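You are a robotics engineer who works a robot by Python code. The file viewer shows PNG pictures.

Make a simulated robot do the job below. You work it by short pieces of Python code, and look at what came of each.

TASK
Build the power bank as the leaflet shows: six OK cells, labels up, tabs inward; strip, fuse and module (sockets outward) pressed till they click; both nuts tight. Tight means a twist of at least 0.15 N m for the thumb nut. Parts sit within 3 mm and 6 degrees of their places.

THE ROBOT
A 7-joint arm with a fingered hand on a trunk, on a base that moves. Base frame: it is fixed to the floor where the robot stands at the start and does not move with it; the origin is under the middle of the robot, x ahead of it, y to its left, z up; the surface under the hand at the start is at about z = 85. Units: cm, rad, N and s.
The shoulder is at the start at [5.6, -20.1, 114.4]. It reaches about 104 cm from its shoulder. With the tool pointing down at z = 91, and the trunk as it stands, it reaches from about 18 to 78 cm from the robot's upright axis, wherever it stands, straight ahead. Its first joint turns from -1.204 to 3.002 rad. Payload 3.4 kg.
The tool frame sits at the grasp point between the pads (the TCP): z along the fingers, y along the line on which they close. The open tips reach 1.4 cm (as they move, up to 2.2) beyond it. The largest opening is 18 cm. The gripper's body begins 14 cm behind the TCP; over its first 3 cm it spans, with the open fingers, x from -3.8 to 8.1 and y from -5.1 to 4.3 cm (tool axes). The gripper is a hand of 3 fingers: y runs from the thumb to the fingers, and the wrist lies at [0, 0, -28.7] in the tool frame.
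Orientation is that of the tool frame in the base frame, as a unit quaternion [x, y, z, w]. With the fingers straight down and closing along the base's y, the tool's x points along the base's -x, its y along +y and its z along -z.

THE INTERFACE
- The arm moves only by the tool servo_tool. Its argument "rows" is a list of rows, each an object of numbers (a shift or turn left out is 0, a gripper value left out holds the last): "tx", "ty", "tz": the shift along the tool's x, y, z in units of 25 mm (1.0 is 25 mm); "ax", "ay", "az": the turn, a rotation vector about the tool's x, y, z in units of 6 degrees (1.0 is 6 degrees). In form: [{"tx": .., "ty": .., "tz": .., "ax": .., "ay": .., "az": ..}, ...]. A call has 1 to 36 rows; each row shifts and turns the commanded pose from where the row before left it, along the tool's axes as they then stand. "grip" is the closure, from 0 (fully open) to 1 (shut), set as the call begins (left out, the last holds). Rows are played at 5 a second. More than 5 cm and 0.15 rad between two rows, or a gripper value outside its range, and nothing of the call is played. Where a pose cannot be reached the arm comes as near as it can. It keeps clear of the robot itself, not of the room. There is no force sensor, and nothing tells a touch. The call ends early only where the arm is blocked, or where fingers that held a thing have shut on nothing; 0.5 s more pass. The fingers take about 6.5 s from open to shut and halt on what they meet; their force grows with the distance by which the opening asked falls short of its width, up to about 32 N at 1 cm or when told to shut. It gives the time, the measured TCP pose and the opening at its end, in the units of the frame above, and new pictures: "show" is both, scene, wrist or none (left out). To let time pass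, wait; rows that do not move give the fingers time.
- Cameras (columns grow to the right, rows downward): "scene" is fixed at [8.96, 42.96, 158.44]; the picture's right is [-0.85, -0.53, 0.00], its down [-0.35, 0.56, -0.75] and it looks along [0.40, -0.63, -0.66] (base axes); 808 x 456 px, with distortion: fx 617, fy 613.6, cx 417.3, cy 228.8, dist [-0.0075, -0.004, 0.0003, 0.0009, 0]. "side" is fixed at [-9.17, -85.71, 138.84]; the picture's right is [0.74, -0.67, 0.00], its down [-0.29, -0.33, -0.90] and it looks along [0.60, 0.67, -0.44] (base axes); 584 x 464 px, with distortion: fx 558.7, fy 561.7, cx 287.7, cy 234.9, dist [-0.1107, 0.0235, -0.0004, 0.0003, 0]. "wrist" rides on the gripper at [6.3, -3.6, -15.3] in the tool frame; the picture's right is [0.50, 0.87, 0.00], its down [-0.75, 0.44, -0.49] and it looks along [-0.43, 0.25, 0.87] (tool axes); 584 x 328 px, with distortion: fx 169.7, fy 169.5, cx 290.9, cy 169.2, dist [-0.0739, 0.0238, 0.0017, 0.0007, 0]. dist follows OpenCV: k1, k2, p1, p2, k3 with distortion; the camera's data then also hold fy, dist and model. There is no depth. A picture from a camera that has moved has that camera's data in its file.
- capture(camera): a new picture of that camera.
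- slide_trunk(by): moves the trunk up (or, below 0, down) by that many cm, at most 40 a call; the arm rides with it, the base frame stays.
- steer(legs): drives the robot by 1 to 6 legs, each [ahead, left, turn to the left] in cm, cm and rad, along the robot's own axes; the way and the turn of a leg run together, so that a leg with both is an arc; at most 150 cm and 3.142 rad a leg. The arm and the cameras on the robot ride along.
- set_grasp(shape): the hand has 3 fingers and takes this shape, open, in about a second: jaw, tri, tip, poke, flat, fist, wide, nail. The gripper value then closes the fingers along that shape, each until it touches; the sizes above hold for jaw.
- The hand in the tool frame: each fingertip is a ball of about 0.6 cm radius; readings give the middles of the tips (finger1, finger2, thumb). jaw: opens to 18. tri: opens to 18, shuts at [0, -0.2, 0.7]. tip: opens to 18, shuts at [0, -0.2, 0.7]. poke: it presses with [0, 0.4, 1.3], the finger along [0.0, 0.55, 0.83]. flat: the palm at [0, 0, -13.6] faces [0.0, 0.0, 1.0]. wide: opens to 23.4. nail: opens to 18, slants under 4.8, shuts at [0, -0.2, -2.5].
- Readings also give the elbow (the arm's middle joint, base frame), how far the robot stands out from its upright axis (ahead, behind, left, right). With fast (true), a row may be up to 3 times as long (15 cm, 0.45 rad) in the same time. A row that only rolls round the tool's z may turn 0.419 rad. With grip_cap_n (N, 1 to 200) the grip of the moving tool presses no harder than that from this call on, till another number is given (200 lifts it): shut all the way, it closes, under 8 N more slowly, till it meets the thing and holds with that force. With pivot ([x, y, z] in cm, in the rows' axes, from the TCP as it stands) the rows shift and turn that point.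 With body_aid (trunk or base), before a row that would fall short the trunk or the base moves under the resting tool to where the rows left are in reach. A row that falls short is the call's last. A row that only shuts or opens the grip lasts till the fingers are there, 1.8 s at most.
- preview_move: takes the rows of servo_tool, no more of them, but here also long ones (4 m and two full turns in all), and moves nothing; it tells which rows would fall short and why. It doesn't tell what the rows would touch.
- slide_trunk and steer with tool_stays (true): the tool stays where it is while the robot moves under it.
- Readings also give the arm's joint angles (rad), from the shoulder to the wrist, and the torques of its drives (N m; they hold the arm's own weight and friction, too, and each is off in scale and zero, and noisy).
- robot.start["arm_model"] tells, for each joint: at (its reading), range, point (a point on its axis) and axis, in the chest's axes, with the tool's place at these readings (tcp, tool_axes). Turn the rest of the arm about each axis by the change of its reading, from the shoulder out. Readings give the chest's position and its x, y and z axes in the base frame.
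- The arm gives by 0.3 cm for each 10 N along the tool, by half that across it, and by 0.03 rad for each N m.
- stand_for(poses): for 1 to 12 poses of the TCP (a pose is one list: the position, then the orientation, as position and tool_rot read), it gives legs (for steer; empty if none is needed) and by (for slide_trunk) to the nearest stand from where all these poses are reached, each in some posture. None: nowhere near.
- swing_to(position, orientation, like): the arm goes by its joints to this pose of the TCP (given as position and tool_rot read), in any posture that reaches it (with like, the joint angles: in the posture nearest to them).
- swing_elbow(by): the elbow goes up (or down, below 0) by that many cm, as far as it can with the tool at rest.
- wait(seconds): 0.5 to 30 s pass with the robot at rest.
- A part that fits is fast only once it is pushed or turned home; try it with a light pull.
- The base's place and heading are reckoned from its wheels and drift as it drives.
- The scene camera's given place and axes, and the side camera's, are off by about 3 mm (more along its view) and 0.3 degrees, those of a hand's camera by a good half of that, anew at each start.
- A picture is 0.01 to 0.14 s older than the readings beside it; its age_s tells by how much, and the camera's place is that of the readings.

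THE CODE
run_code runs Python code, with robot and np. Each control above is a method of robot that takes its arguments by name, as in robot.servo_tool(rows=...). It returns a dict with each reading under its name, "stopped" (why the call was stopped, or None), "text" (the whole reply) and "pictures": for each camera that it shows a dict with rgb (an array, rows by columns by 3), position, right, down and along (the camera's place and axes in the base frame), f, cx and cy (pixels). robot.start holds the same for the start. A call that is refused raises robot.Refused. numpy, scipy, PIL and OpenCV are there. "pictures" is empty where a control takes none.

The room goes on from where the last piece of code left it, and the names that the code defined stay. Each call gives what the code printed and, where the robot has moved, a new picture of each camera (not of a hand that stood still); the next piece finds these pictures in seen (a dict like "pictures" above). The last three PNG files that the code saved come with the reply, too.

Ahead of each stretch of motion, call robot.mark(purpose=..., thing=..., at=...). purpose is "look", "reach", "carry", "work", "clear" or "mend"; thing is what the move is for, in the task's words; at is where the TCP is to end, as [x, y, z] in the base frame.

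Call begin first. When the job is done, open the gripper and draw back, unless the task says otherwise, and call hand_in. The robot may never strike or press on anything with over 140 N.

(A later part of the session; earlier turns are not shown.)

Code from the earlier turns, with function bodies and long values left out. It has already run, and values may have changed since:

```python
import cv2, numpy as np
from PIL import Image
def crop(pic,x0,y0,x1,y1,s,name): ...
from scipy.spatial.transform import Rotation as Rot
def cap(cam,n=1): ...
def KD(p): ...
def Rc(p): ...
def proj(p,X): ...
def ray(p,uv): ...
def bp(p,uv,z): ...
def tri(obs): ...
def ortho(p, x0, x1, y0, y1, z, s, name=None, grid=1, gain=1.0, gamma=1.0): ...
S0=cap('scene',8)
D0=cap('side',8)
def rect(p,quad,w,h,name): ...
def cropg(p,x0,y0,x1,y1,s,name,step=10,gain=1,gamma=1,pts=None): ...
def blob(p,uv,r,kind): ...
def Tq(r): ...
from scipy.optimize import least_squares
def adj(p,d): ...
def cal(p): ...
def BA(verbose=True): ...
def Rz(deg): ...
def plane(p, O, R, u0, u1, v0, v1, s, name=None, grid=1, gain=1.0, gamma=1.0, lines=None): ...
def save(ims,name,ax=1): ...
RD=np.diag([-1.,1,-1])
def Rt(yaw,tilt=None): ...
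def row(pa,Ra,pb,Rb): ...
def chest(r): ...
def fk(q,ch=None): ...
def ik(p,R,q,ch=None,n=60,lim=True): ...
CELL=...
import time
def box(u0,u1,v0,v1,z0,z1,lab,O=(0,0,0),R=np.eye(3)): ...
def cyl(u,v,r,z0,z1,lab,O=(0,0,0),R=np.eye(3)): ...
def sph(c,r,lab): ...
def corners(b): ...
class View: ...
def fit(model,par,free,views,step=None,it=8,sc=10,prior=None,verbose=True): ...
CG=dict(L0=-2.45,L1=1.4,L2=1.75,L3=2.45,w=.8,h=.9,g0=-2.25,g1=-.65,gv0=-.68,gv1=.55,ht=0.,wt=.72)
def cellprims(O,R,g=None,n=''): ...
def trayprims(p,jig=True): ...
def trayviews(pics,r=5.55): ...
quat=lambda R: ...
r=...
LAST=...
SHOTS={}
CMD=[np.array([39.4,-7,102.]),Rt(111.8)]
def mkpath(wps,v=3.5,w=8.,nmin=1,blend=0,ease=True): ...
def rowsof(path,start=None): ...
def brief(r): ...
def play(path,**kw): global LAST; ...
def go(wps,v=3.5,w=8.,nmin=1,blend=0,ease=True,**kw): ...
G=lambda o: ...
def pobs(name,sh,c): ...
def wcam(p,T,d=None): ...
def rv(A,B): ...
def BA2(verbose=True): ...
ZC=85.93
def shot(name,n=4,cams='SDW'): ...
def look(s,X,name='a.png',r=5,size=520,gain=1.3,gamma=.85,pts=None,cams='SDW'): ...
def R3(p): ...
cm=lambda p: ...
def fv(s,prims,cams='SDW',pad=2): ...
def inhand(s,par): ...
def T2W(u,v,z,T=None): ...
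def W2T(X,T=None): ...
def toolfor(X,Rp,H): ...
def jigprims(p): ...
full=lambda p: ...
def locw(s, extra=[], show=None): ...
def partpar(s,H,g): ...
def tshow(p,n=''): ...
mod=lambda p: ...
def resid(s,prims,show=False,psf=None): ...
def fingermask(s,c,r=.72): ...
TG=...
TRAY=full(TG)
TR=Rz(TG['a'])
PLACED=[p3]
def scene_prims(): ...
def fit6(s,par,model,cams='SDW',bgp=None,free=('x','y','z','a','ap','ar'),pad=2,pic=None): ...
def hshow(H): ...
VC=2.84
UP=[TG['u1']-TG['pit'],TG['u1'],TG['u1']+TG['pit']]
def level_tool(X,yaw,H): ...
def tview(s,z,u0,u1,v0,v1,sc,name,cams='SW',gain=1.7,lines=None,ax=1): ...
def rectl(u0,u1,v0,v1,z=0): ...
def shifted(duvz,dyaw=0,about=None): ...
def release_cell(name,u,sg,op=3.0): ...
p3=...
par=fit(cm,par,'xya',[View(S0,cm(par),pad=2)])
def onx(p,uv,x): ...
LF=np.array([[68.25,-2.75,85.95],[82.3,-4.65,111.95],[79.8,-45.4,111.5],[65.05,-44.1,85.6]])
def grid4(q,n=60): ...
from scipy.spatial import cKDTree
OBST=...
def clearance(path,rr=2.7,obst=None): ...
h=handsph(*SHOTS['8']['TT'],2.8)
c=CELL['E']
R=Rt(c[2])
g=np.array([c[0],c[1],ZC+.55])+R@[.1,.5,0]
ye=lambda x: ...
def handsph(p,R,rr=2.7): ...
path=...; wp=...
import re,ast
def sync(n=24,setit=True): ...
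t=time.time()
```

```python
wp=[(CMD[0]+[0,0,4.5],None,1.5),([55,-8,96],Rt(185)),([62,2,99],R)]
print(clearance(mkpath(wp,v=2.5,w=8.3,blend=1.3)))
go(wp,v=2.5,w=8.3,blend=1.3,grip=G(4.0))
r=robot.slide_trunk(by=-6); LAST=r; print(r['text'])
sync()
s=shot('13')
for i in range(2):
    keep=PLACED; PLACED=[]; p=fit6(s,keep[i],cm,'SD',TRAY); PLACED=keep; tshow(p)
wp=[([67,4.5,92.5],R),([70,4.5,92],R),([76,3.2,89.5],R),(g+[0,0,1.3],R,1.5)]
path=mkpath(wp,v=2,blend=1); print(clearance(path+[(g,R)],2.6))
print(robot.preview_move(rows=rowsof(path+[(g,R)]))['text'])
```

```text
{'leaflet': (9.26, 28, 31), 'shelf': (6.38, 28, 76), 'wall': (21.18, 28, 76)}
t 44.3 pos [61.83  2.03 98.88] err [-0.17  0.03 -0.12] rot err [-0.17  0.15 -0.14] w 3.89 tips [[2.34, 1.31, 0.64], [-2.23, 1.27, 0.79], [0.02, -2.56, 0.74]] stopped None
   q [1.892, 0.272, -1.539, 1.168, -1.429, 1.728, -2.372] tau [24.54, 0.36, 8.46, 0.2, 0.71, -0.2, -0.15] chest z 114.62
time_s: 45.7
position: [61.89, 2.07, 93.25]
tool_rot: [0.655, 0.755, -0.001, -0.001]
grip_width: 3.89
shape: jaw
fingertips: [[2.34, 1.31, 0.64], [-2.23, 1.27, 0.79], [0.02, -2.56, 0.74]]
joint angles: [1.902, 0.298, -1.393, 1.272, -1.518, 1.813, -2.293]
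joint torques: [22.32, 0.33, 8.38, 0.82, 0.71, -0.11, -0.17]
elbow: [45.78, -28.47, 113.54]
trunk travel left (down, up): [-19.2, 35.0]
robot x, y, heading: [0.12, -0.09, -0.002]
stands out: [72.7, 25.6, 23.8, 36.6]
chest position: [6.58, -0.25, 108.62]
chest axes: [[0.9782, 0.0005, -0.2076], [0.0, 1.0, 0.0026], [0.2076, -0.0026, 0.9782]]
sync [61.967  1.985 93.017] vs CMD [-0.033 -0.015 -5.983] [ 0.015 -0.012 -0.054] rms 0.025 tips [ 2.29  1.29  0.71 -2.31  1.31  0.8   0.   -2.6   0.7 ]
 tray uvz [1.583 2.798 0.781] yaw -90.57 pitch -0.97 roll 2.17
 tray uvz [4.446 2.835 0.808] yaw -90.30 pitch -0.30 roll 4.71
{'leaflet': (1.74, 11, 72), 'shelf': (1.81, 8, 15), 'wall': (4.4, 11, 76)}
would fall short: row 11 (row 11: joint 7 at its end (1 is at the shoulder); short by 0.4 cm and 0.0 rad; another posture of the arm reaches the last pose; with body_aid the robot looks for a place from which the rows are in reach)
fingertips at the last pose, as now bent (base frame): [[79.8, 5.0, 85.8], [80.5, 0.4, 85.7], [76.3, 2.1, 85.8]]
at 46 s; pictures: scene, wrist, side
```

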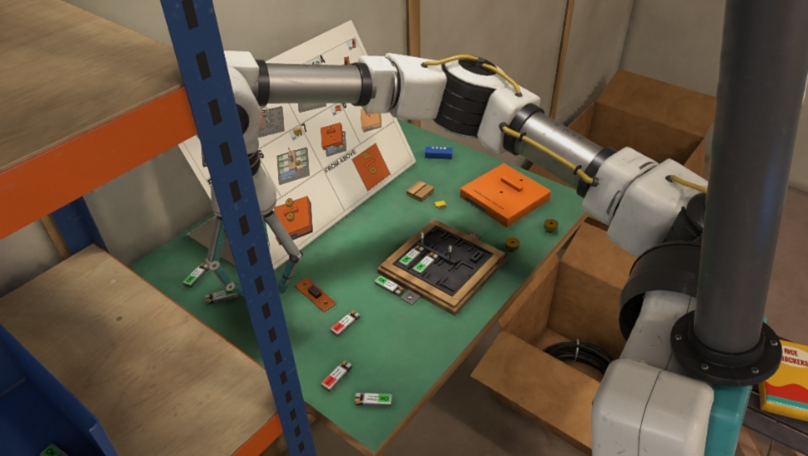

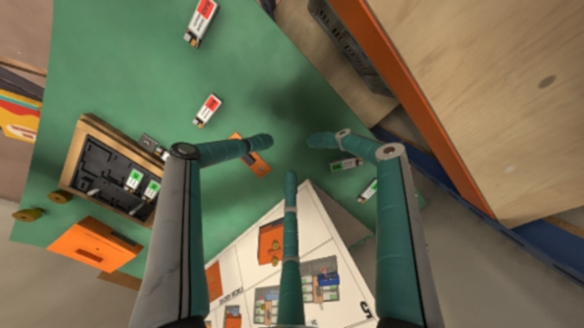

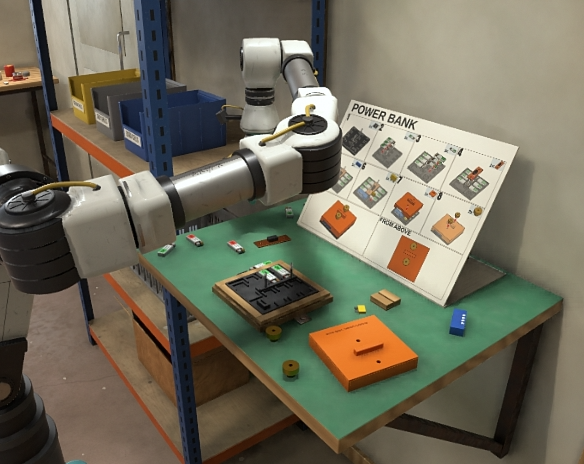

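```python
def traycheck(s,cams='SD',extra=None):
    ex=scene_prims()[len(TRAY):] if extra is None else extra
    vs=[View(s[c],[box(-5.5,5.5,-5.5,5.5,0,.1,'x',T2W(0,0,0),TR)],pad=0,mask=fingermask(s,c,.9)) for c in cams]
    p=fit(lambda p: trayprims(p,False)+jigprims(TG0)+ex,TG,['x','y','a'],vs,it=5,sc=8,step={'a':.3},verbose=False)
    print('tray moved by uv',W2T([p['x'],p['y'],p['z']]).round(3),round(p['a']-TG['a'],2)); return p
TG0=dict(TG)
traycheck(s)
im=cropg(s['W'],180,60,584,328,3.5,None,20,pts=proj(cal(s['W']),np.r_[np.linspace(LF[0],LF[1],12),np.linspace([50,ye(50),94.7],[84,ye(84),94.7],15),np.linspace([84,10.8,85],[84,10.8,110],10)]))
Image.fromarray(im).save('a.png')
for dy in (0,-3,-6):
  for z in (1.3,.9):
    R2=Rz(dy)@R
    wp=[([67,4.5,92.5],R2),([70,4.5,91.5],R2),([76,3.2,88.5],R2),(g+[0,0,z],R2,1.5)]
    path=mkpath(wp,v=1.5,blend=1); print(dy,z,len(path),clearance(path+[(g,R2)],2.6))
    print(robot.preview_move(rows=rowsof(path+[(g,R2)]))['text'][:130])
q,e=ik(g,R,LAST['joint angles'],chest(LAST)); print(q,e)
```

```text
tray moved by uv [-0.055 -0.001  0.   ] 0.1
0 1.3 15 {'leaflet': (1.74, 14, 72), 'shelf': (1.58, 10, 15), 'wall': (4.4, 14, 76)}
every row is in reach
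fingertips at the last pose, as now bent (base frame): [[79.8, 5.0, 85.8], [80.5, 0.4, 85.7], [76.3, 2.1, 85
0 0.9 15 {'leaflet': (1.75, 14, 72), 'shelf': (1.59, 10, 15), 'wall': (4.4, 15, 76)}
would fall short: row 15 (row 15: joint 4, 7 at its end (1 is at the shoulder); short by 0.5 cm and 0.035 rad; another posture of 
-3 1.3 15 {'leaflet': (1.7, 7, 39), 'shelf': (1.67, 10, 15), 'wall': (4.4, 14, 76)}
every row is in reach
fingertips at the last pose, as now bent (base frame): [[80.0, 4.9, 85.8], [80.4, 0.4, 85.7], [76.3, 2.3, 85
-3 0.9 15 {'leaflet': (1.7, 7, 39), 'shelf': (1.68, 10, 15), 'wall': (4.4, 15, 76)}
every row is in reach
fingertips at the last pose, as now bent (base frame): [[80.0, 4.9, 85.8], [80.4, 0.3, 85.7], [76.3, 2.3, 85
-6 1.3 15 {'leaflet': (1.48, 7, 39), 'shelf': (1.79, 10, 15), 'wall': (4.4, 14, 76)}
every row is in reach
fingertips at the last pose, as now bent (base frame): [[80.1, 4.9, 85.8], [80.3, 0.3, 85.7], [76.3, 2.4, 85
-6 0.9 15 {'leaflet': (1.47, 7, 39), 'shelf': (1.79, 10, 15), 'wall': (4.4, 15, 76)}
every row is in reach
fingertips at the last pose, as now bent (base frame): [[80.1, 4.9, 85.8], [80.3, 0.3, 85.7], [76.3, 2.4, 85
[ 1.87200869 -0.20770886 -1.45094435  0.03491    -1.66802754  1.66304365 -3.00197   ] 0.04574393186642307
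at 46 s; pictures: scene, wrist, side, a.png
```

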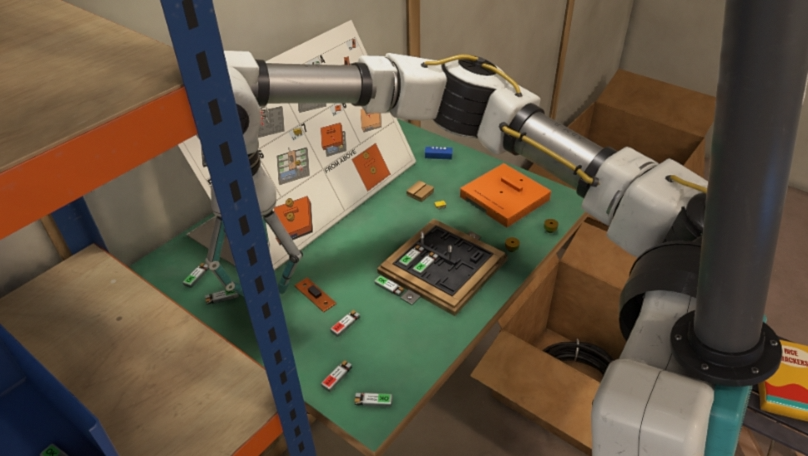

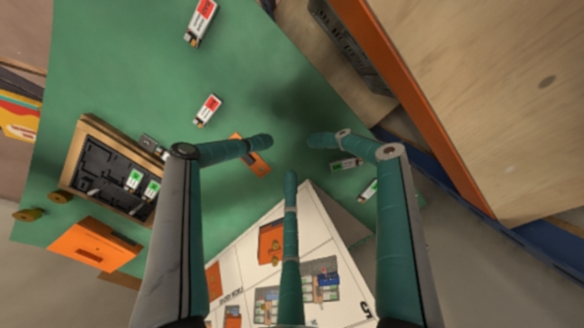

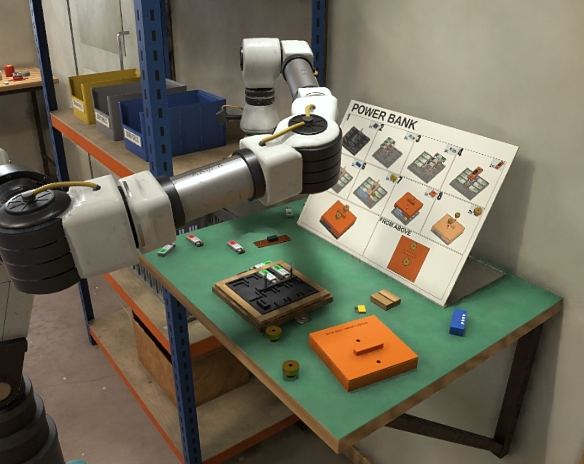

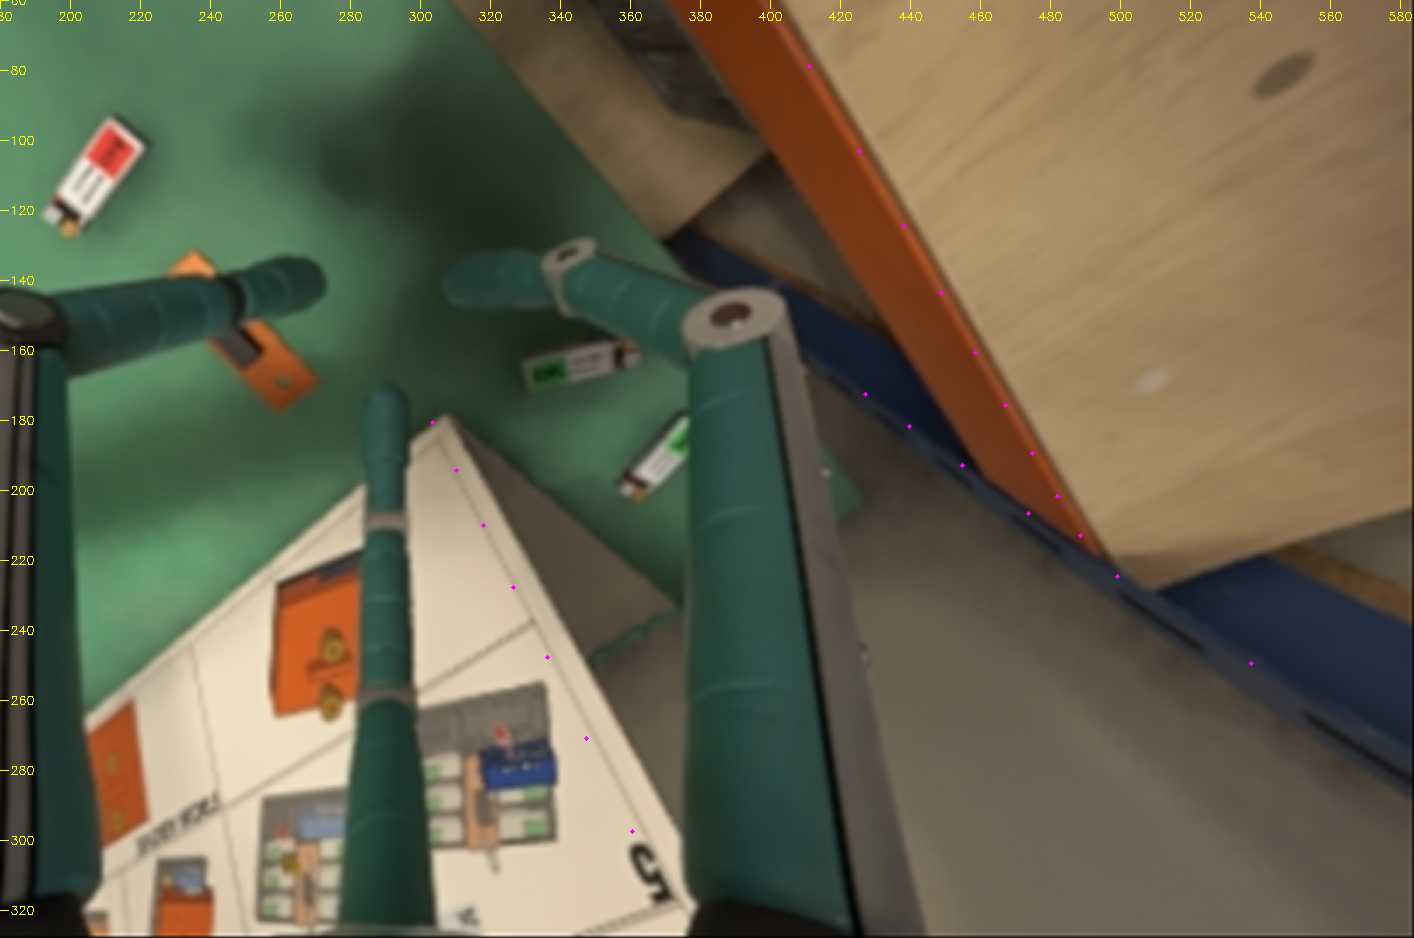

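```python
Wp=cal(s['W']); n=np.cross(ray(Wp,np.array([307,177.5])),ray(Wp,np.array([377.5,302.])))
for i,u in ((0,(296.7,222.7)),(1,(351,99))):
    p=cal(D0); d=ray(p,np.array(u,float)); LF[i]=p['position']+d*((Wp['position']-p['position'])@n)/(d@n)
print(LF.round(2),proj(Wp,LF[0]),proj(cal(S0),np.linspace(LF[0],LF[1],6)).round(1))
OBST['leaflet']=cKDTree(grid4(LF,90))
R2=Rt(c[2]-2,(-1.,-1.5,0)); g=np.array([c[0],c[1],ZC+.52])+R@[.3,.35,0]
wp=[([66,4.8,92.5],R2),([70.5,4.8,92],R2),([76,3.4,88.8],R2),(g+[0,0,1.3],R2,1.2)]
path=mkpath(wp,v=1.7,blend=1); cl=clearance(path+[(g,R2)],2.6); print(cl)
print(robot.preview_move(rows=rowsof(path+[(g,R2)]))['text'])
if min(v[0] for v in cl.values())>1.1:
    play(path); s=shot('14'); par=dict(CG,x=c[0],y=c[1],z=ZC,a=c[2]); print(c)
    p2=fit(cm,par,['x','y','a'],fv(s,cm(par),'W')); look(s,g,r=6,cams='SW',size=700)
```

```text
[[ 68.74  -2.25  85.6 ]
 [ 83.81  -3.35 111.51]
 [ 79.8  -45.4  111.5 ]
 [ 65.05 -44.1   85.6 ]] [307.72984204 178.78073066] [[258.9 279.7]
 [240.  249.3]
 [220.4 217.6]
 [200.  184.5]
 [178.6 149.9]
 [156.4 113.8]]
{'leaflet': (1.03, 14, 72), 'shelf': (1.42, 9, 15), 'wall': (5.4, 13, 76)}
every row is in reach
fingertips at the last pose, as now bent (base frame): [[79.7, 5.1, 85.7], [80.2, 0.6, 85.7], [76.1, 2.4, 85.7]]
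at 46 s; pictures: scene, wrist, side
```

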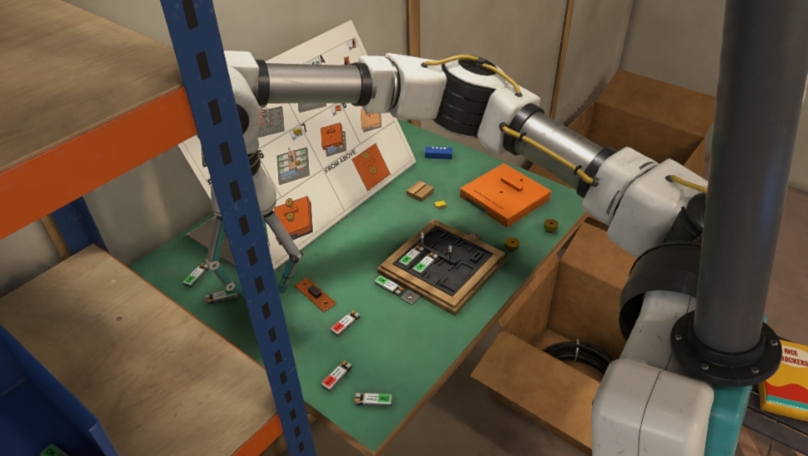

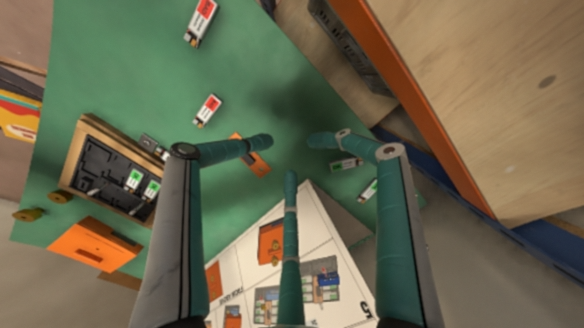

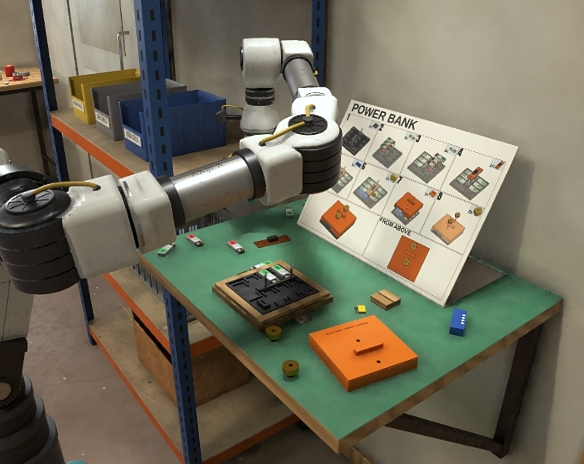

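```python
play(path); s=shot('14'); par=dict(CG,x=c[0],y=c[1],z=ZC,a=c[2]); print(c)
p2=fit(cm,par,['x','y','a'],fv(s,cm(par),'W')); look(s,g,r=6,cams='SW',size=700);
```

```text
t 49.2 pos [78.96  2.93 87.76] err [0.27 0.24 0.01] rot err [-0.22  0.14  0.15] w 3.89 tips [[2.34, 1.31, 0.64], [-2.23, 1.27, 0.79], [0.02, -2.56, 0.74]] stopped None
   q [1.894, -0.171, -1.482, 0.14, -1.651, 1.677, -2.944] tau [26.76, 1.67, 1.93, 2.0, 0.66, -0.27, -0.08] chest z 108.6
[np.float64(78.38770573095778), np.float64(2.345839822176798), np.float64(-81.67147333861648)]
{'x': 78.494, 'y': 2.347, 'a': -81.274} rms 7.4
at 49 s; pictures: scene, wrist, side, a.png
```

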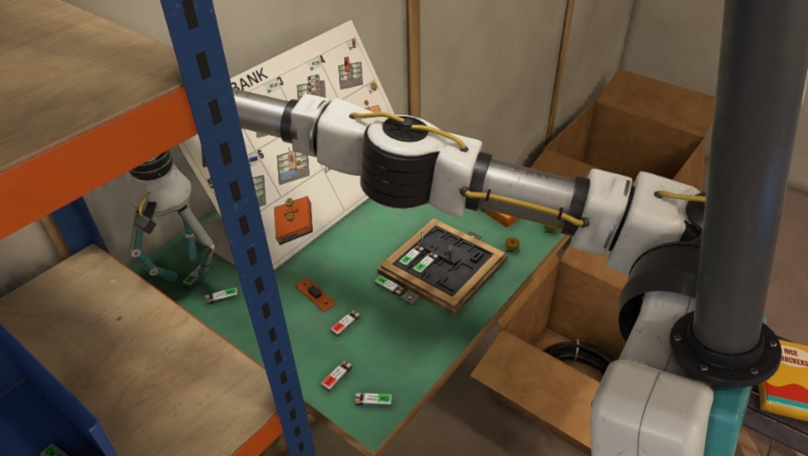

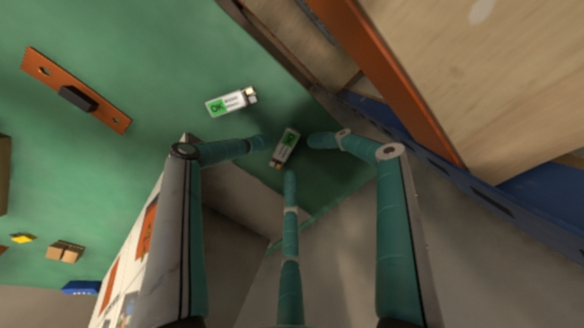

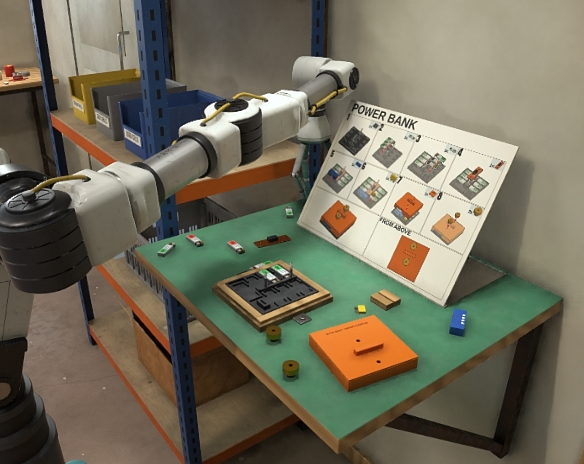

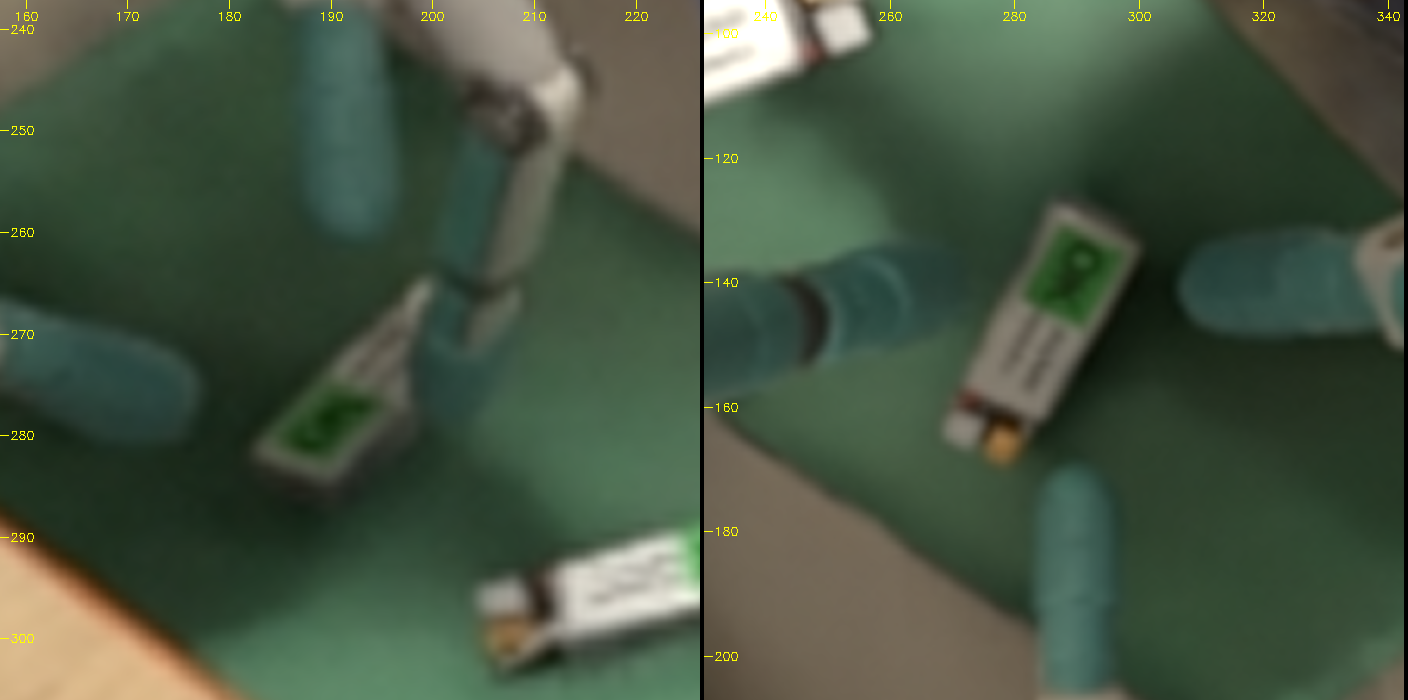

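```python
sync(); print(s['M']-CMD[0],inhand(s,dict(p2,ap=0,ar=0))[0])
h=inhand(s,dict(p2,ap=0,ar=0))[0]
g=CMD[0]+CMD[1]@(h-[-.2,-.42,.5]); print(g)
go([(g,None)],v=.5)
go([(g,None)],grip=1.0,grip_cap_n=8)
s=shot('15'); p2=fit6(s,dict(p2,ap=0,ar=0),cm,'SW'); H=inhand(s,p2); hshow(H); print(p2['z'])
look(s,g-[0,0,.6],r=4.5,cams='SW');
```

```text
sync [78.678  2.713 87.758] vs CMD [-0.012  0.02   0.008] [-0.007  0.027  0.014] rms 0.029 tips [ 2.3   1.29  0.7  -2.3   1.3   0.8  -0.02 -2.6   0.7 ]
[0.28165203 0.26356122 0.0696698 ] [-0.53253066 -0.57042754  1.89932952]
[78.60160642  2.34180252 86.3628578 ]
t 50.7 pos [78.7   2.47 86.41] err [0.1  0.13 0.05] rot err [-0.22  0.11  0.14] w 3.95 tips [[2.34, 1.31, 0.64], [-2.23, 1.27, 0.79], [0.02, -2.56, 0.74]] stopped None
   q [1.869, -0.117, -1.485, 0.243, -1.649, 1.662, -2.896] tau [23.84, 1.09, 2.74, 2.19, 0.69, -0.07, -0.05] chest z 108.62
t 53.1 pos [78.65  2.52 86.36] err [ 0.05  0.18 -0.  ] rot err [-0.22  0.11  0.14] w 1.82 tips [[0.54, 0.44, 0.56], [-0.63, 0.47, 0.5], [0.04, -1.85, 0.65]] stopped None
   q [1.869, -0.117, -1.485, 0.243, -1.649, 1.662, -2.896] tau [25.37, 1.21, 2.37, 1.41, 0.21, -0.13, -0.15] chest z 108.61
in hand [-0.2   -0.488  0.381] [4.95 7.41 2.26]
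86.0353227805244
at 53 s; pictures: scene, wrist, side, a.png
```

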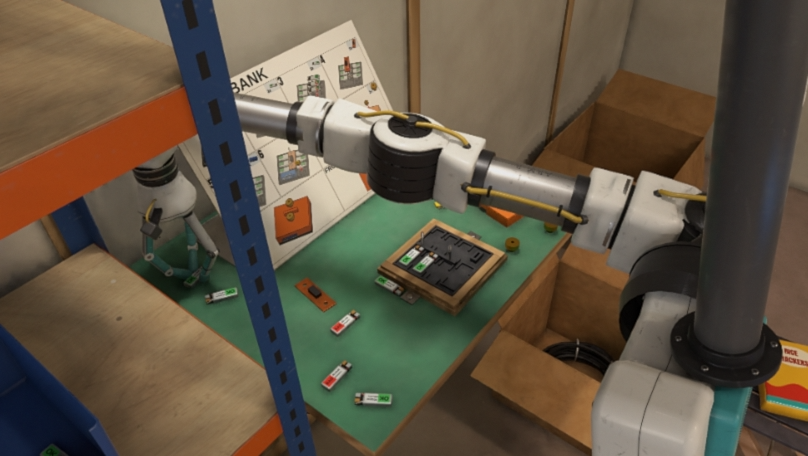

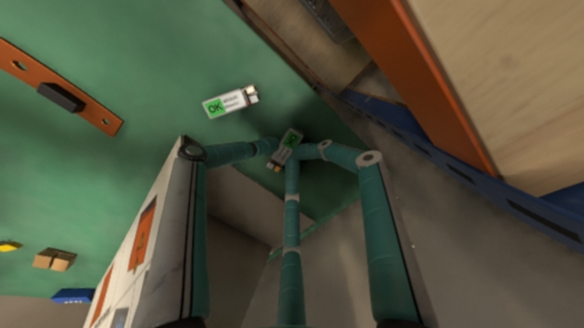

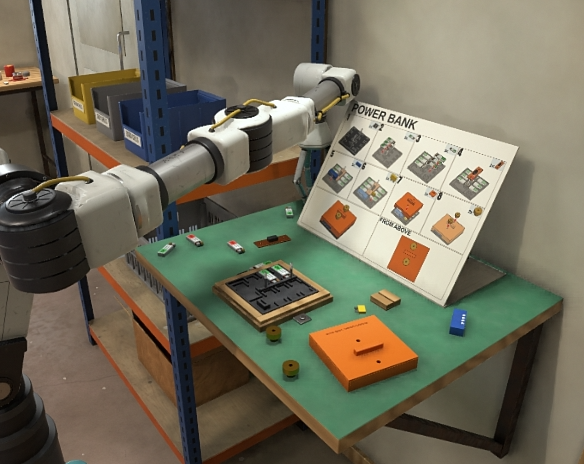

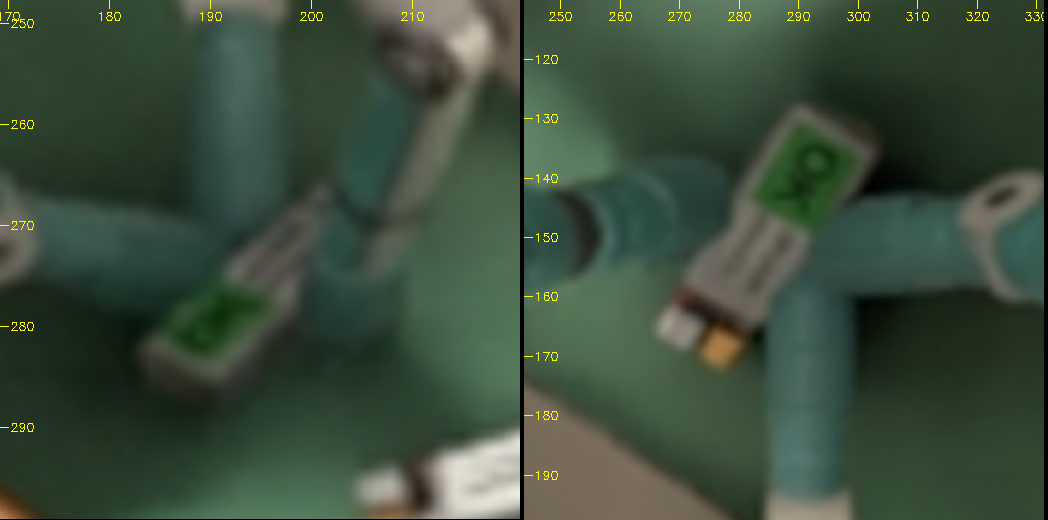

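```python
def toolview(s,z,r=3.5,sc=75,gain=1.8,c='W',lines=None): return plane(cal(s[c]),s['TT'][0]+s['TT'][1]@[0,0,z],s['TT'][1]@RD,-r,r,-r,r,sc,None,1,gain,.85,lines)
save([toolview(SHOTS[k],.5) for k in ('9','10','15')],'a.png')
for h0 in ([-.2,-.7,.45],[-.2,-.7,.2]):
    par=partpar(s,(np.array(h0),RD),CG); p2=fit6(s,par,cm,'SW',pic='b.png'); hshow(inhand(s,p2))
```

```text
in hand [-0.136 -0.689  0.57 ] [-1.71  0.31  0.83]
in hand [-0.102 -0.7    0.504] [-1.71  0.05  0.44]
at 53 s; pictures: a.png, b.png
```

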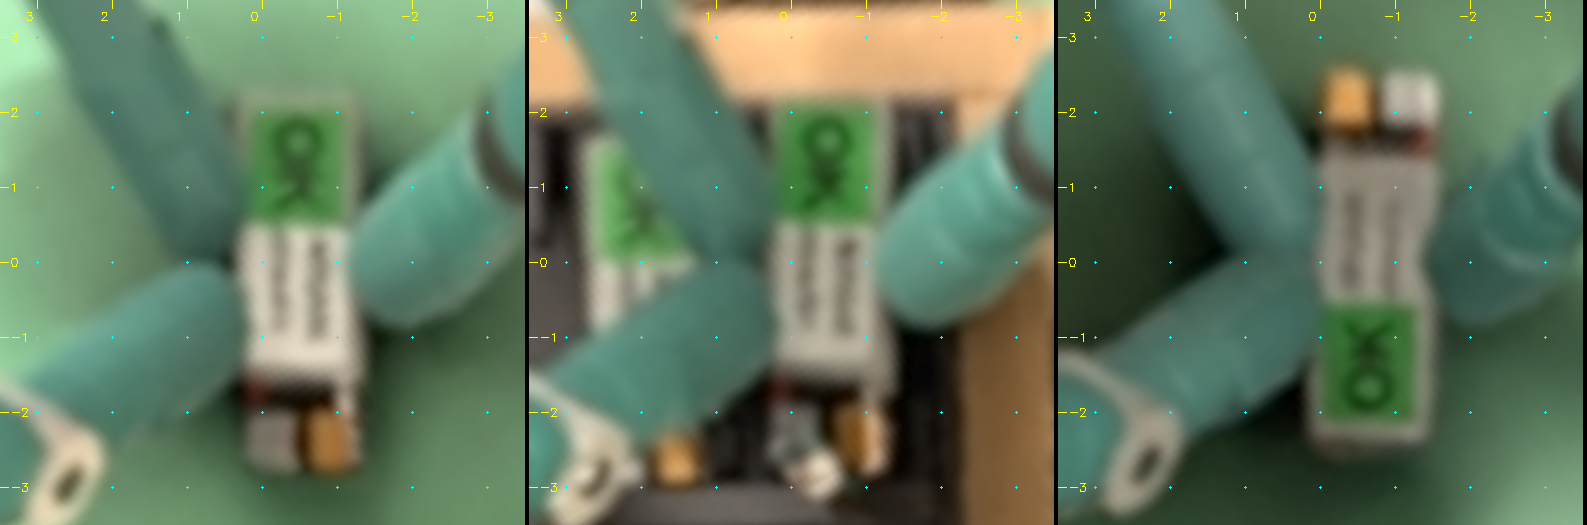

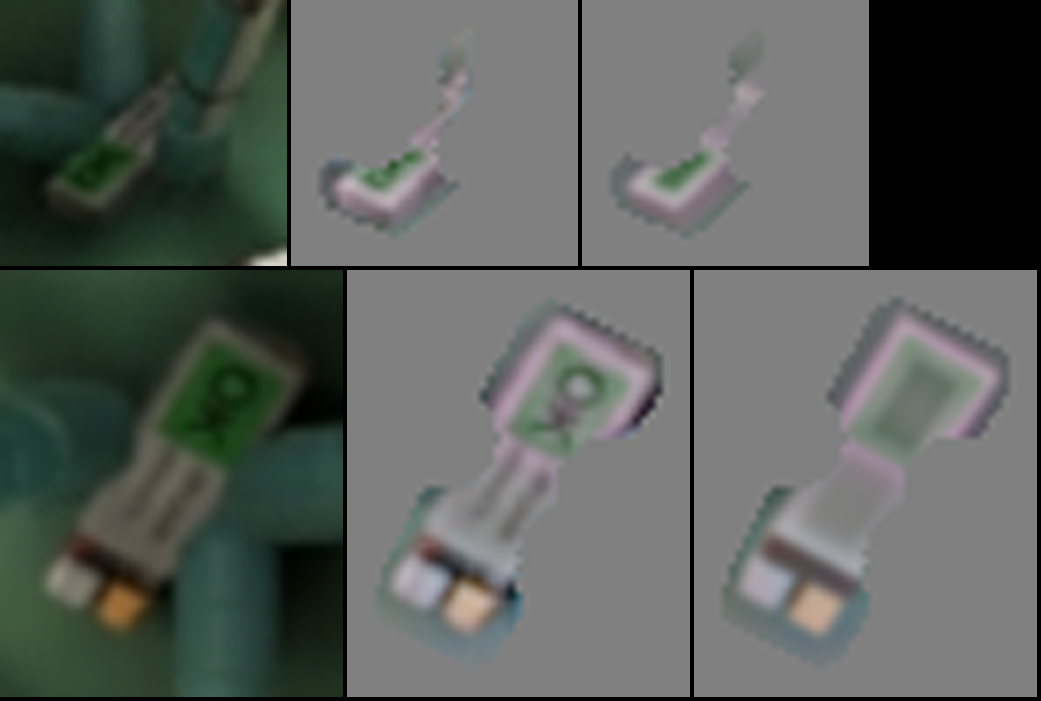

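```python
H=inhand(s,p2)
def settray(p):
    global TR,TRAY
    TG.update({k:p[k] for k in 'xya'}); TR=Rz(TG['a']); TRAY=trayprims(TG,False)+jigprims(TG0)
PLACED=[fit6(SHOTS['13'],p,cm,'SD',TRAY) for p in PLACED]
settray(traycheck(SHOTS['13']))
X=T2W(UP[0],VC,1.75); tgt,R=level_tool(X,TG['a']-90,H)
wp=[(CMD[0]+[-.2,.1,1.3],None,.8),([76,3.4,88.8],None,1.5),([70.5,4.8,92],None,1.7),([65,4.6,92.5],None),([56,-3,93],Rt(272)),(tgt+[-.5,2.5,4],R),(tgt+[0,0,1.8],R,1.5),(tgt,R,1)]
print(clearance(mkpath(wp,v=2.8,blend=1),2))
robot.mark(purpose='carry',thing='OK cell',at=(tgt-[0,0,.6]).tolist())
go(wp,v=2.8,blend=1)
def locw(s,extra=[],jig=True):
    m=fingermask(s,'W',.85); v=View(s['W'],jigprims(TG0) if jig else [box(-5.5,5.5,-5.5,5.5,0,.1,'x',T2W(0,0,0),TR)],pad=2 if jig else 0,mask=m)
    pr=TRAY+extra
    p=fit(lambda p:[(b[0],b[1],b[2],b[3],b[4]+[p['x'],p['y'],p['z']],b[5]) for b in TRAY]+extra,dict(x=0,y=0,z=0),'xyz',[v],it=6,sc=5,verbose=False)
    d=np.array([p[k] for k in 'xyz']); print('tray seen from wrist is off by uvz',(d@TR).round(3)); return d
def hover(name,H,model=None,g=None,pic='a.png',r=4.5):
    model=model or cm; s=shot(name); par=partpar(s,H,g or CG); tshow(par,'pred')
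    p2=fit6(s,par,model,bgp=scene_prims()); tshow(p2); H=inhand(s,p2); hshow(H)
    for k in 'SW': tshow(fit6(s,p2,model,k,scene_prims(),'xya'),k)
    locw(s,model(p2)+scene_prims()[len(TRAY):]); print('TT-CMD',(s['TT'][0]-CMD[0]).round(2))
    look(s,[p2['x'],p2['y'],p2['z']],pic,r=r,gain=1.6); return s,p2,H
s,p2,H=hover('16',H)
```

```text
tray moved by uv [-0.057 -0.002  0.   ] 0.11
{'leaflet': (0.71, 0, 72), 'shelf': (1.68, 4, 15), 'wall': (5.47, 0, 76)}
t 58.7 pos [ 44.86 -18.02  89.01] err [-0.    0.09  0.03] rot err [-0.07  0.25 -0.04] w 1.9 tips [[0.55, 0.45, 0.57], [-0.55, 0.45, 0.53], [-0.03, -1.93, 0.65]] stopped None
   q [1.861, 0.979, -1.398, 2.066, -1.414, 1.766, -1.972] tau [15.35, -0.62, 8.11, 0.27, 0.7, -0.25, -0.07] chest z 108.53
pred tray uvz [-1.068  2.838  1.76 ] yaw -89.99 pitch -0.03 roll 0.19
 tray uvz [-1.201  2.903  1.917] yaw -90.83 pitch 0.50 roll -4.49
in hand [-0.034 -0.832  0.348] [-2.55  0.58 -4.24]
S tray uvz [-1.237  2.888  1.917] yaw -91.43 pitch 0.50 roll -4.49
W tray uvz [-1.188  2.909  1.917] yaw -90.63 pitch 0.50 roll -4.49
tray seen from wrist is off by uvz [-0.031  0.13   0.076]
TT-CMD [ 0.01 -0.    0.01]
at 59 s; pictures: scene, wrist, side, a.png
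```

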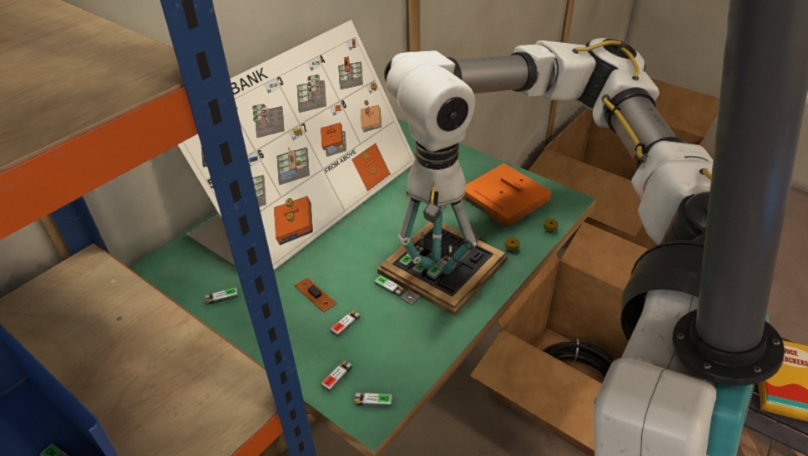

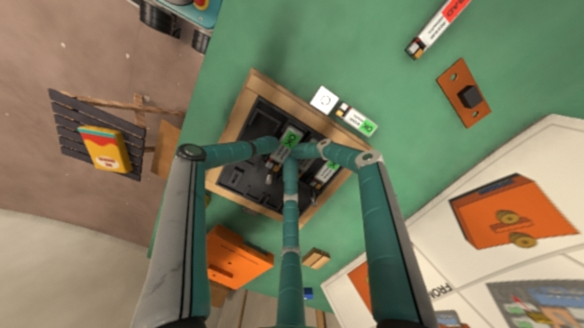

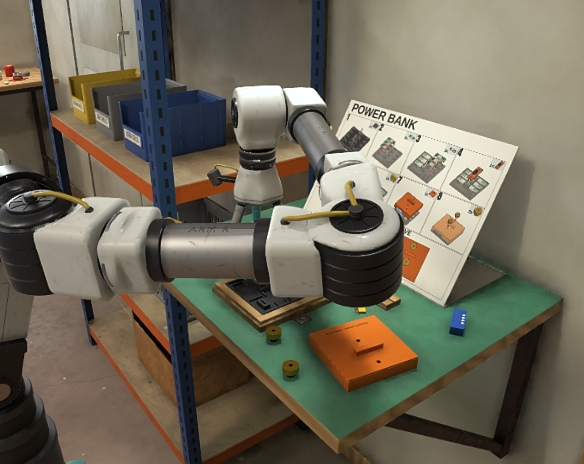

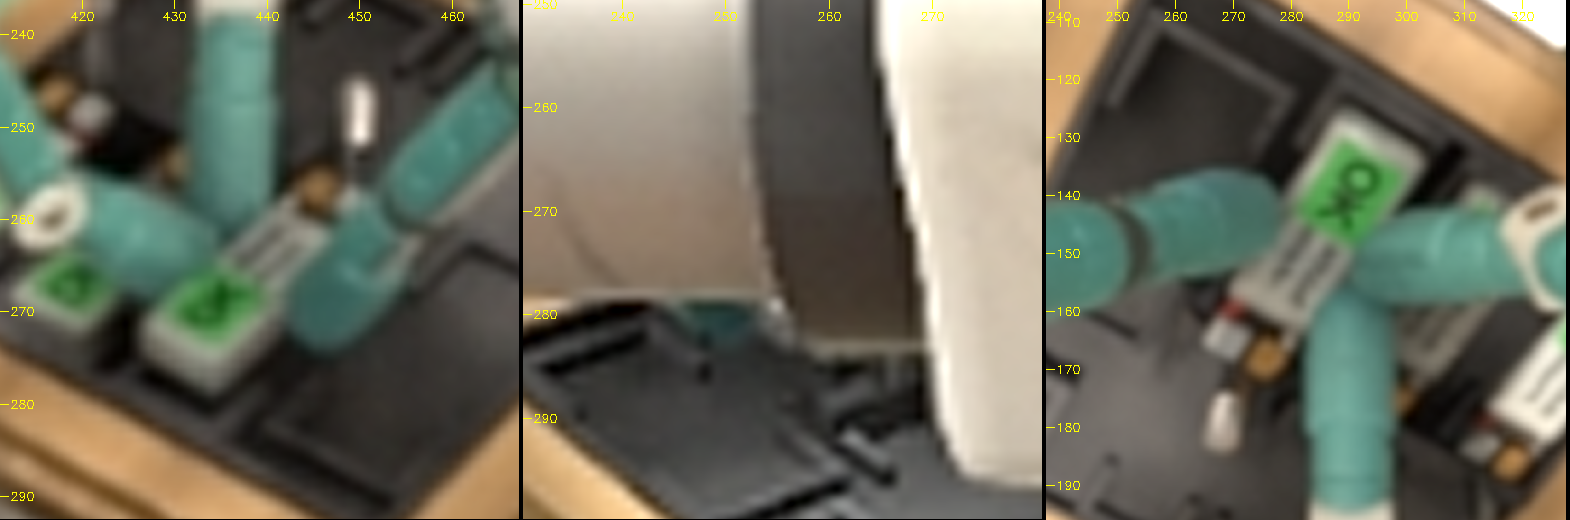

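```python
def release_cell(name,u,sg,op=2.7,cams='SDW',up=.25):
    robot.mark(purpose='clear',thing='OK cell',at=(CMD[0]+[0,0,up]).tolist())
    play([(CMD[0].copy(),CMD[1].copy())]*2+mkpath([(CMD[0]+[0,0,up],None)],nmin=3),grip=G(op))
    s=shot(name); X=T2W(u,sg*2.84,.82); par=dict(CG,x=X[0],y=X[1],z=X[2],a=TG['a']-90*sg,ap=0,ar=0)
    p=fit6(s,par,cm,cams,bgp=scene_prims()); tshow(p); look(s,X,r=4.5,gain=1.6); return s,p
a=shifted([.08,.04,-.2],.8,H[0]); b=(np.r_[a[0][:2],88.28],a[1])
go([a,b],v=.25)
s=shot('17'); par=partpar(s,H,CG); tshow(par,'pred'); p2=fit6(s,par,cm,'SW',bgp=scene_prims()); tshow(p2)
e=W2T([p2['x'],p2['y'],p2['z']])
if abs(e[0]-UP[0])<.1 and abs(e[1]-VC)<.12: s,p3=release_cell('18',UP[0],1,cams='SW')
else: look(s,X,r=4.5,gain=1.6)
```

```text
t 60.2 pos [ 44.87 -18.13  88.35] err [-0.08 -0.06  0.07] rot err [ 0.01  0.32 -0.03] w 1.95 tips [[0.55, 0.45, 0.57], [-0.73, 0.4, 0.53], [-0.03, -1.93, 0.65]] stopped None
   q [1.845, 0.977, -1.401, 2.068, -1.426, 1.754, -1.988] tau [15.09, -0.93, 8.57, 0.68, 0.73, -0.33, -0.06] chest z 108.53
pred tray uvz [-1.135  2.943  1.224] yaw -90.05 pitch 0.57 roll -4.51
 tray uvz [-1.103  2.873  1.054] yaw -90.09 pitch 2.12 roll -4.13
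t 62.5 pos [ 44.92 -18.18  88.45] err [-0.03 -0.11 -0.08] rot err [-0.08  0.25 -0.03] w 2.39 tips [[0.87, 0.68, 0.6], [-1.04, 0.56, 0.49], [-0.03, -1.93, 0.65]] stopped None
   q [1.848, 0.979, -1.398, 2.068, -1.421, 1.759, -1.99] tau [15.94, 0.52, 8.72, -0.14, 0.68, -0.19, -0.12] chest z 108.53
 tray uvz [-1.011  2.894  0.817] yaw -90.79 pitch -1.93 roll -3.82
at 63 s; pictures: scene, wrist, side, a.png
```

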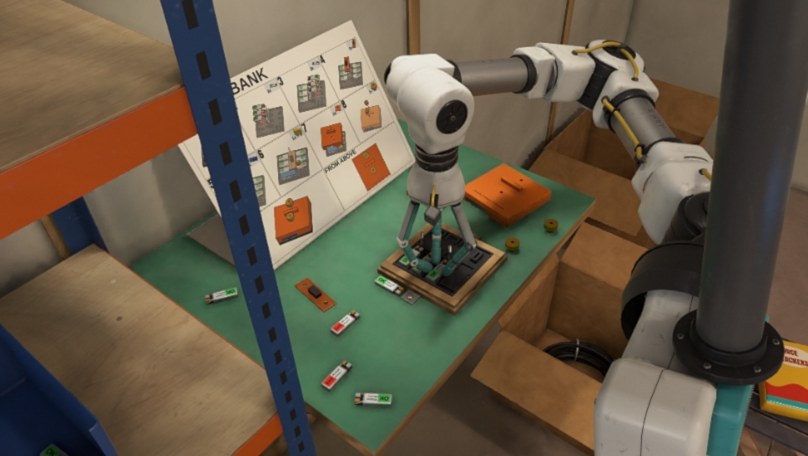

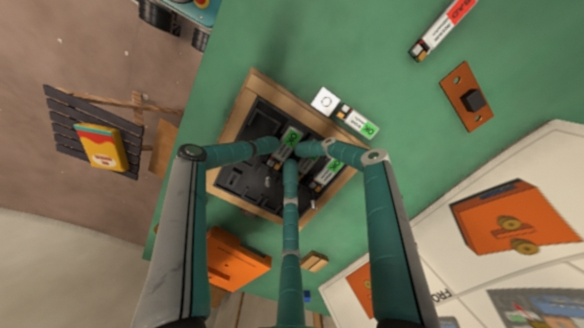

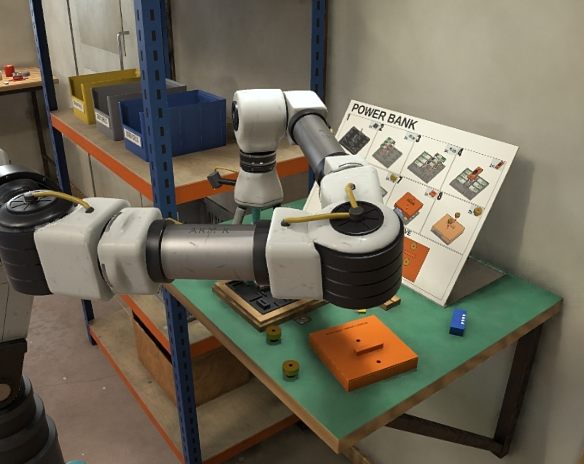

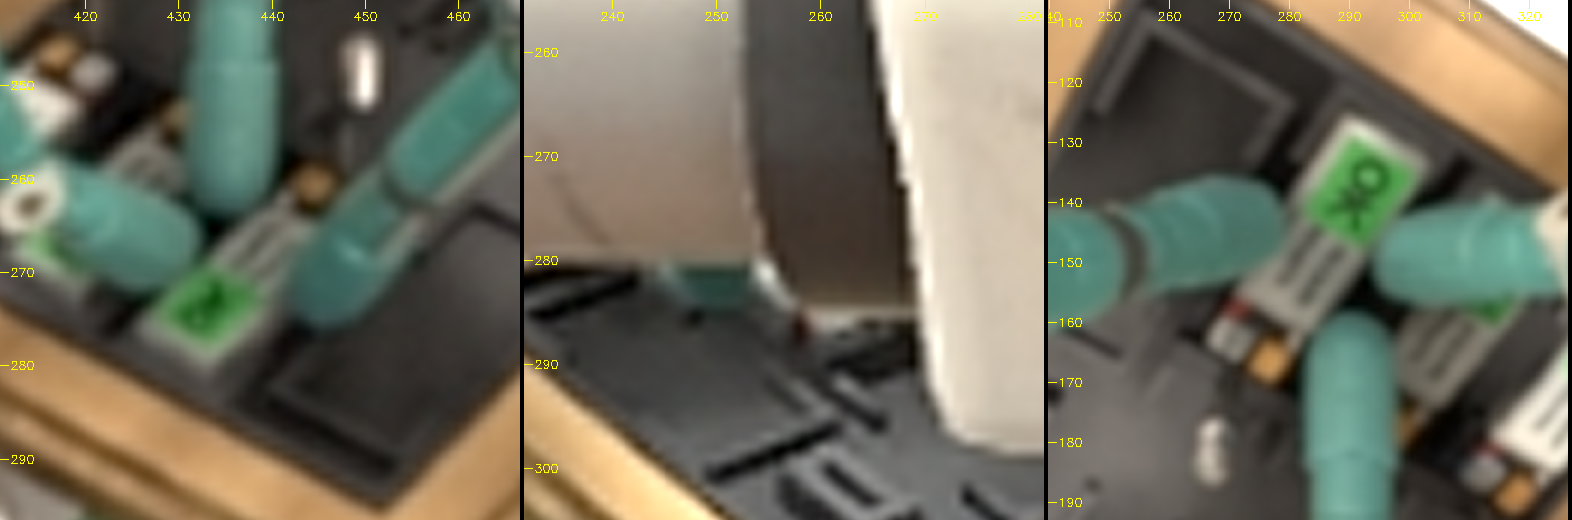

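```python
PLACED.append(p3)
c=CELL['D']; R=Rt(c[2]+270); g=np.array([c[0],c[1],ZC+.5])-R@[0,1.5,0]
robot.mark(purpose='clear',thing='OK cell',at=(CMD[0]+[0,0,9]).tolist())
go([(CMD[0]+[0,0,1.8],None)],v=.9)
r=robot.slide_trunk(by=7.5); LAST=r; sync(); brief(r)
wp=[([51,-13,98],Rt(165)),([57,-6,97],Rt(65)),([64,1,94],R),(g+[0,0,3.5],R),(g+[0,0,1.3],R,1.2)]
path=mkpath(wp,v=2.8,w=18,blend=1); print(len(path),clearance(path+[(g,R)],2.6))
robot.mark(purpose='reach',thing='OK cell',at=g.tolist())
go(wp,v=2.8,w=18,blend=1,fast=True,grip=G(4.0))
s=shot('19'); par=dict(CG,x=c[0],y=c[1],z=ZC,a=c[2]); print(c)
p2=fit(cm,par,['x','y','a'],fv(s,cm(par),'W')); look(s,g,r=6)
PLACED=[fit6(s,p,cm,'SD',TRAY) for p in PLACED]
for p in PLACED: tshow(p)
tp=traycheck(s)
```

```text
t 63.9 pos [ 44.97 -18.1   90.3 ] err [ 0.02 -0.03 -0.03] rot err [ 0.01  0.32 -0.03] w 2.62 tips [[1.63, 1.04, 0.65], [-1.74, 0.96, 0.73], [-0.01, -1.82, 0.67]] stopped None
   q [1.873, 0.969, -1.379, 2.051, -1.393, 1.789, -1.988] tau [16.16, -0.6, 8.59, -0.5, 0.85, -0.08, -0.16] chest z 108.53
sync [ 44.941 -18.097  97.857] vs CMD [-0.007 -0.029  7.527] [-0.013  0.012 -0.004] rms 0.03 tips [ 1.71  1.    0.69 -1.69  1.    0.7   0.   -1.9   0.7 ]
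t 65.5 pos [ 44.9  -18.08  97.91] err [-0.04  0.02  0.05] rot err [-0.06  0.23 -0.03] w 2.68 tips [[1.63, 1.04, 0.65], [-1.74, 0.96, 0.73], [-0.01, -1.82, 0.67]] stopped None
   q [1.494, 0.871, -1.044, 1.958, -1.534, 1.977, -2.03] tau [16.9, 1.25, 8.7, 1.4, 0.6, -0.1, -0.05] chest z 116.22
24 {'leaflet': (1.21, 24, 52), 'shelf': (3.62, 22, 15), 'wall': (11.34, 24, 39)}
t 70.8 pos [70.47  2.28 87.58] err [-0.05 -0.02 -0.15] rot err [0.04 0.11 0.06] w 3.94 tips [[2.19, 1.27, 0.63], [-2.25, 1.34, 0.84], [-0.05, -2.61, 0.8]] stopped None
   q [1.688, 0.119, -1.569, 0.761, -1.569, 1.581, 2.85] tau [25.79, 1.01, 6.58, 1.43, 0.7, -0.22, -0.06] chest z 116.08
[np.float64(71.41456159616534), np.float64(3.5082305584149407), np.float64(53.35882445016361)]
{'x': 71.422, 'y': 3.497, 'a': 54.243} rms 7.2
 tray uvz [1.722 2.832 0.803] yaw -90.59 pitch -0.30 roll 4.68
 tray uvz [4.516 2.855 0.816] yaw -91.02 pitch -0.42 roll 3.31
 tray uvz [-1.059  2.841  0.797] yaw -91.37 pitch -1.39 roll 1.37
tray moved by uv [-0.01   0.023  0.   ] -0.03
at 71 s; pictures: scene, wrist, side, a.png
```

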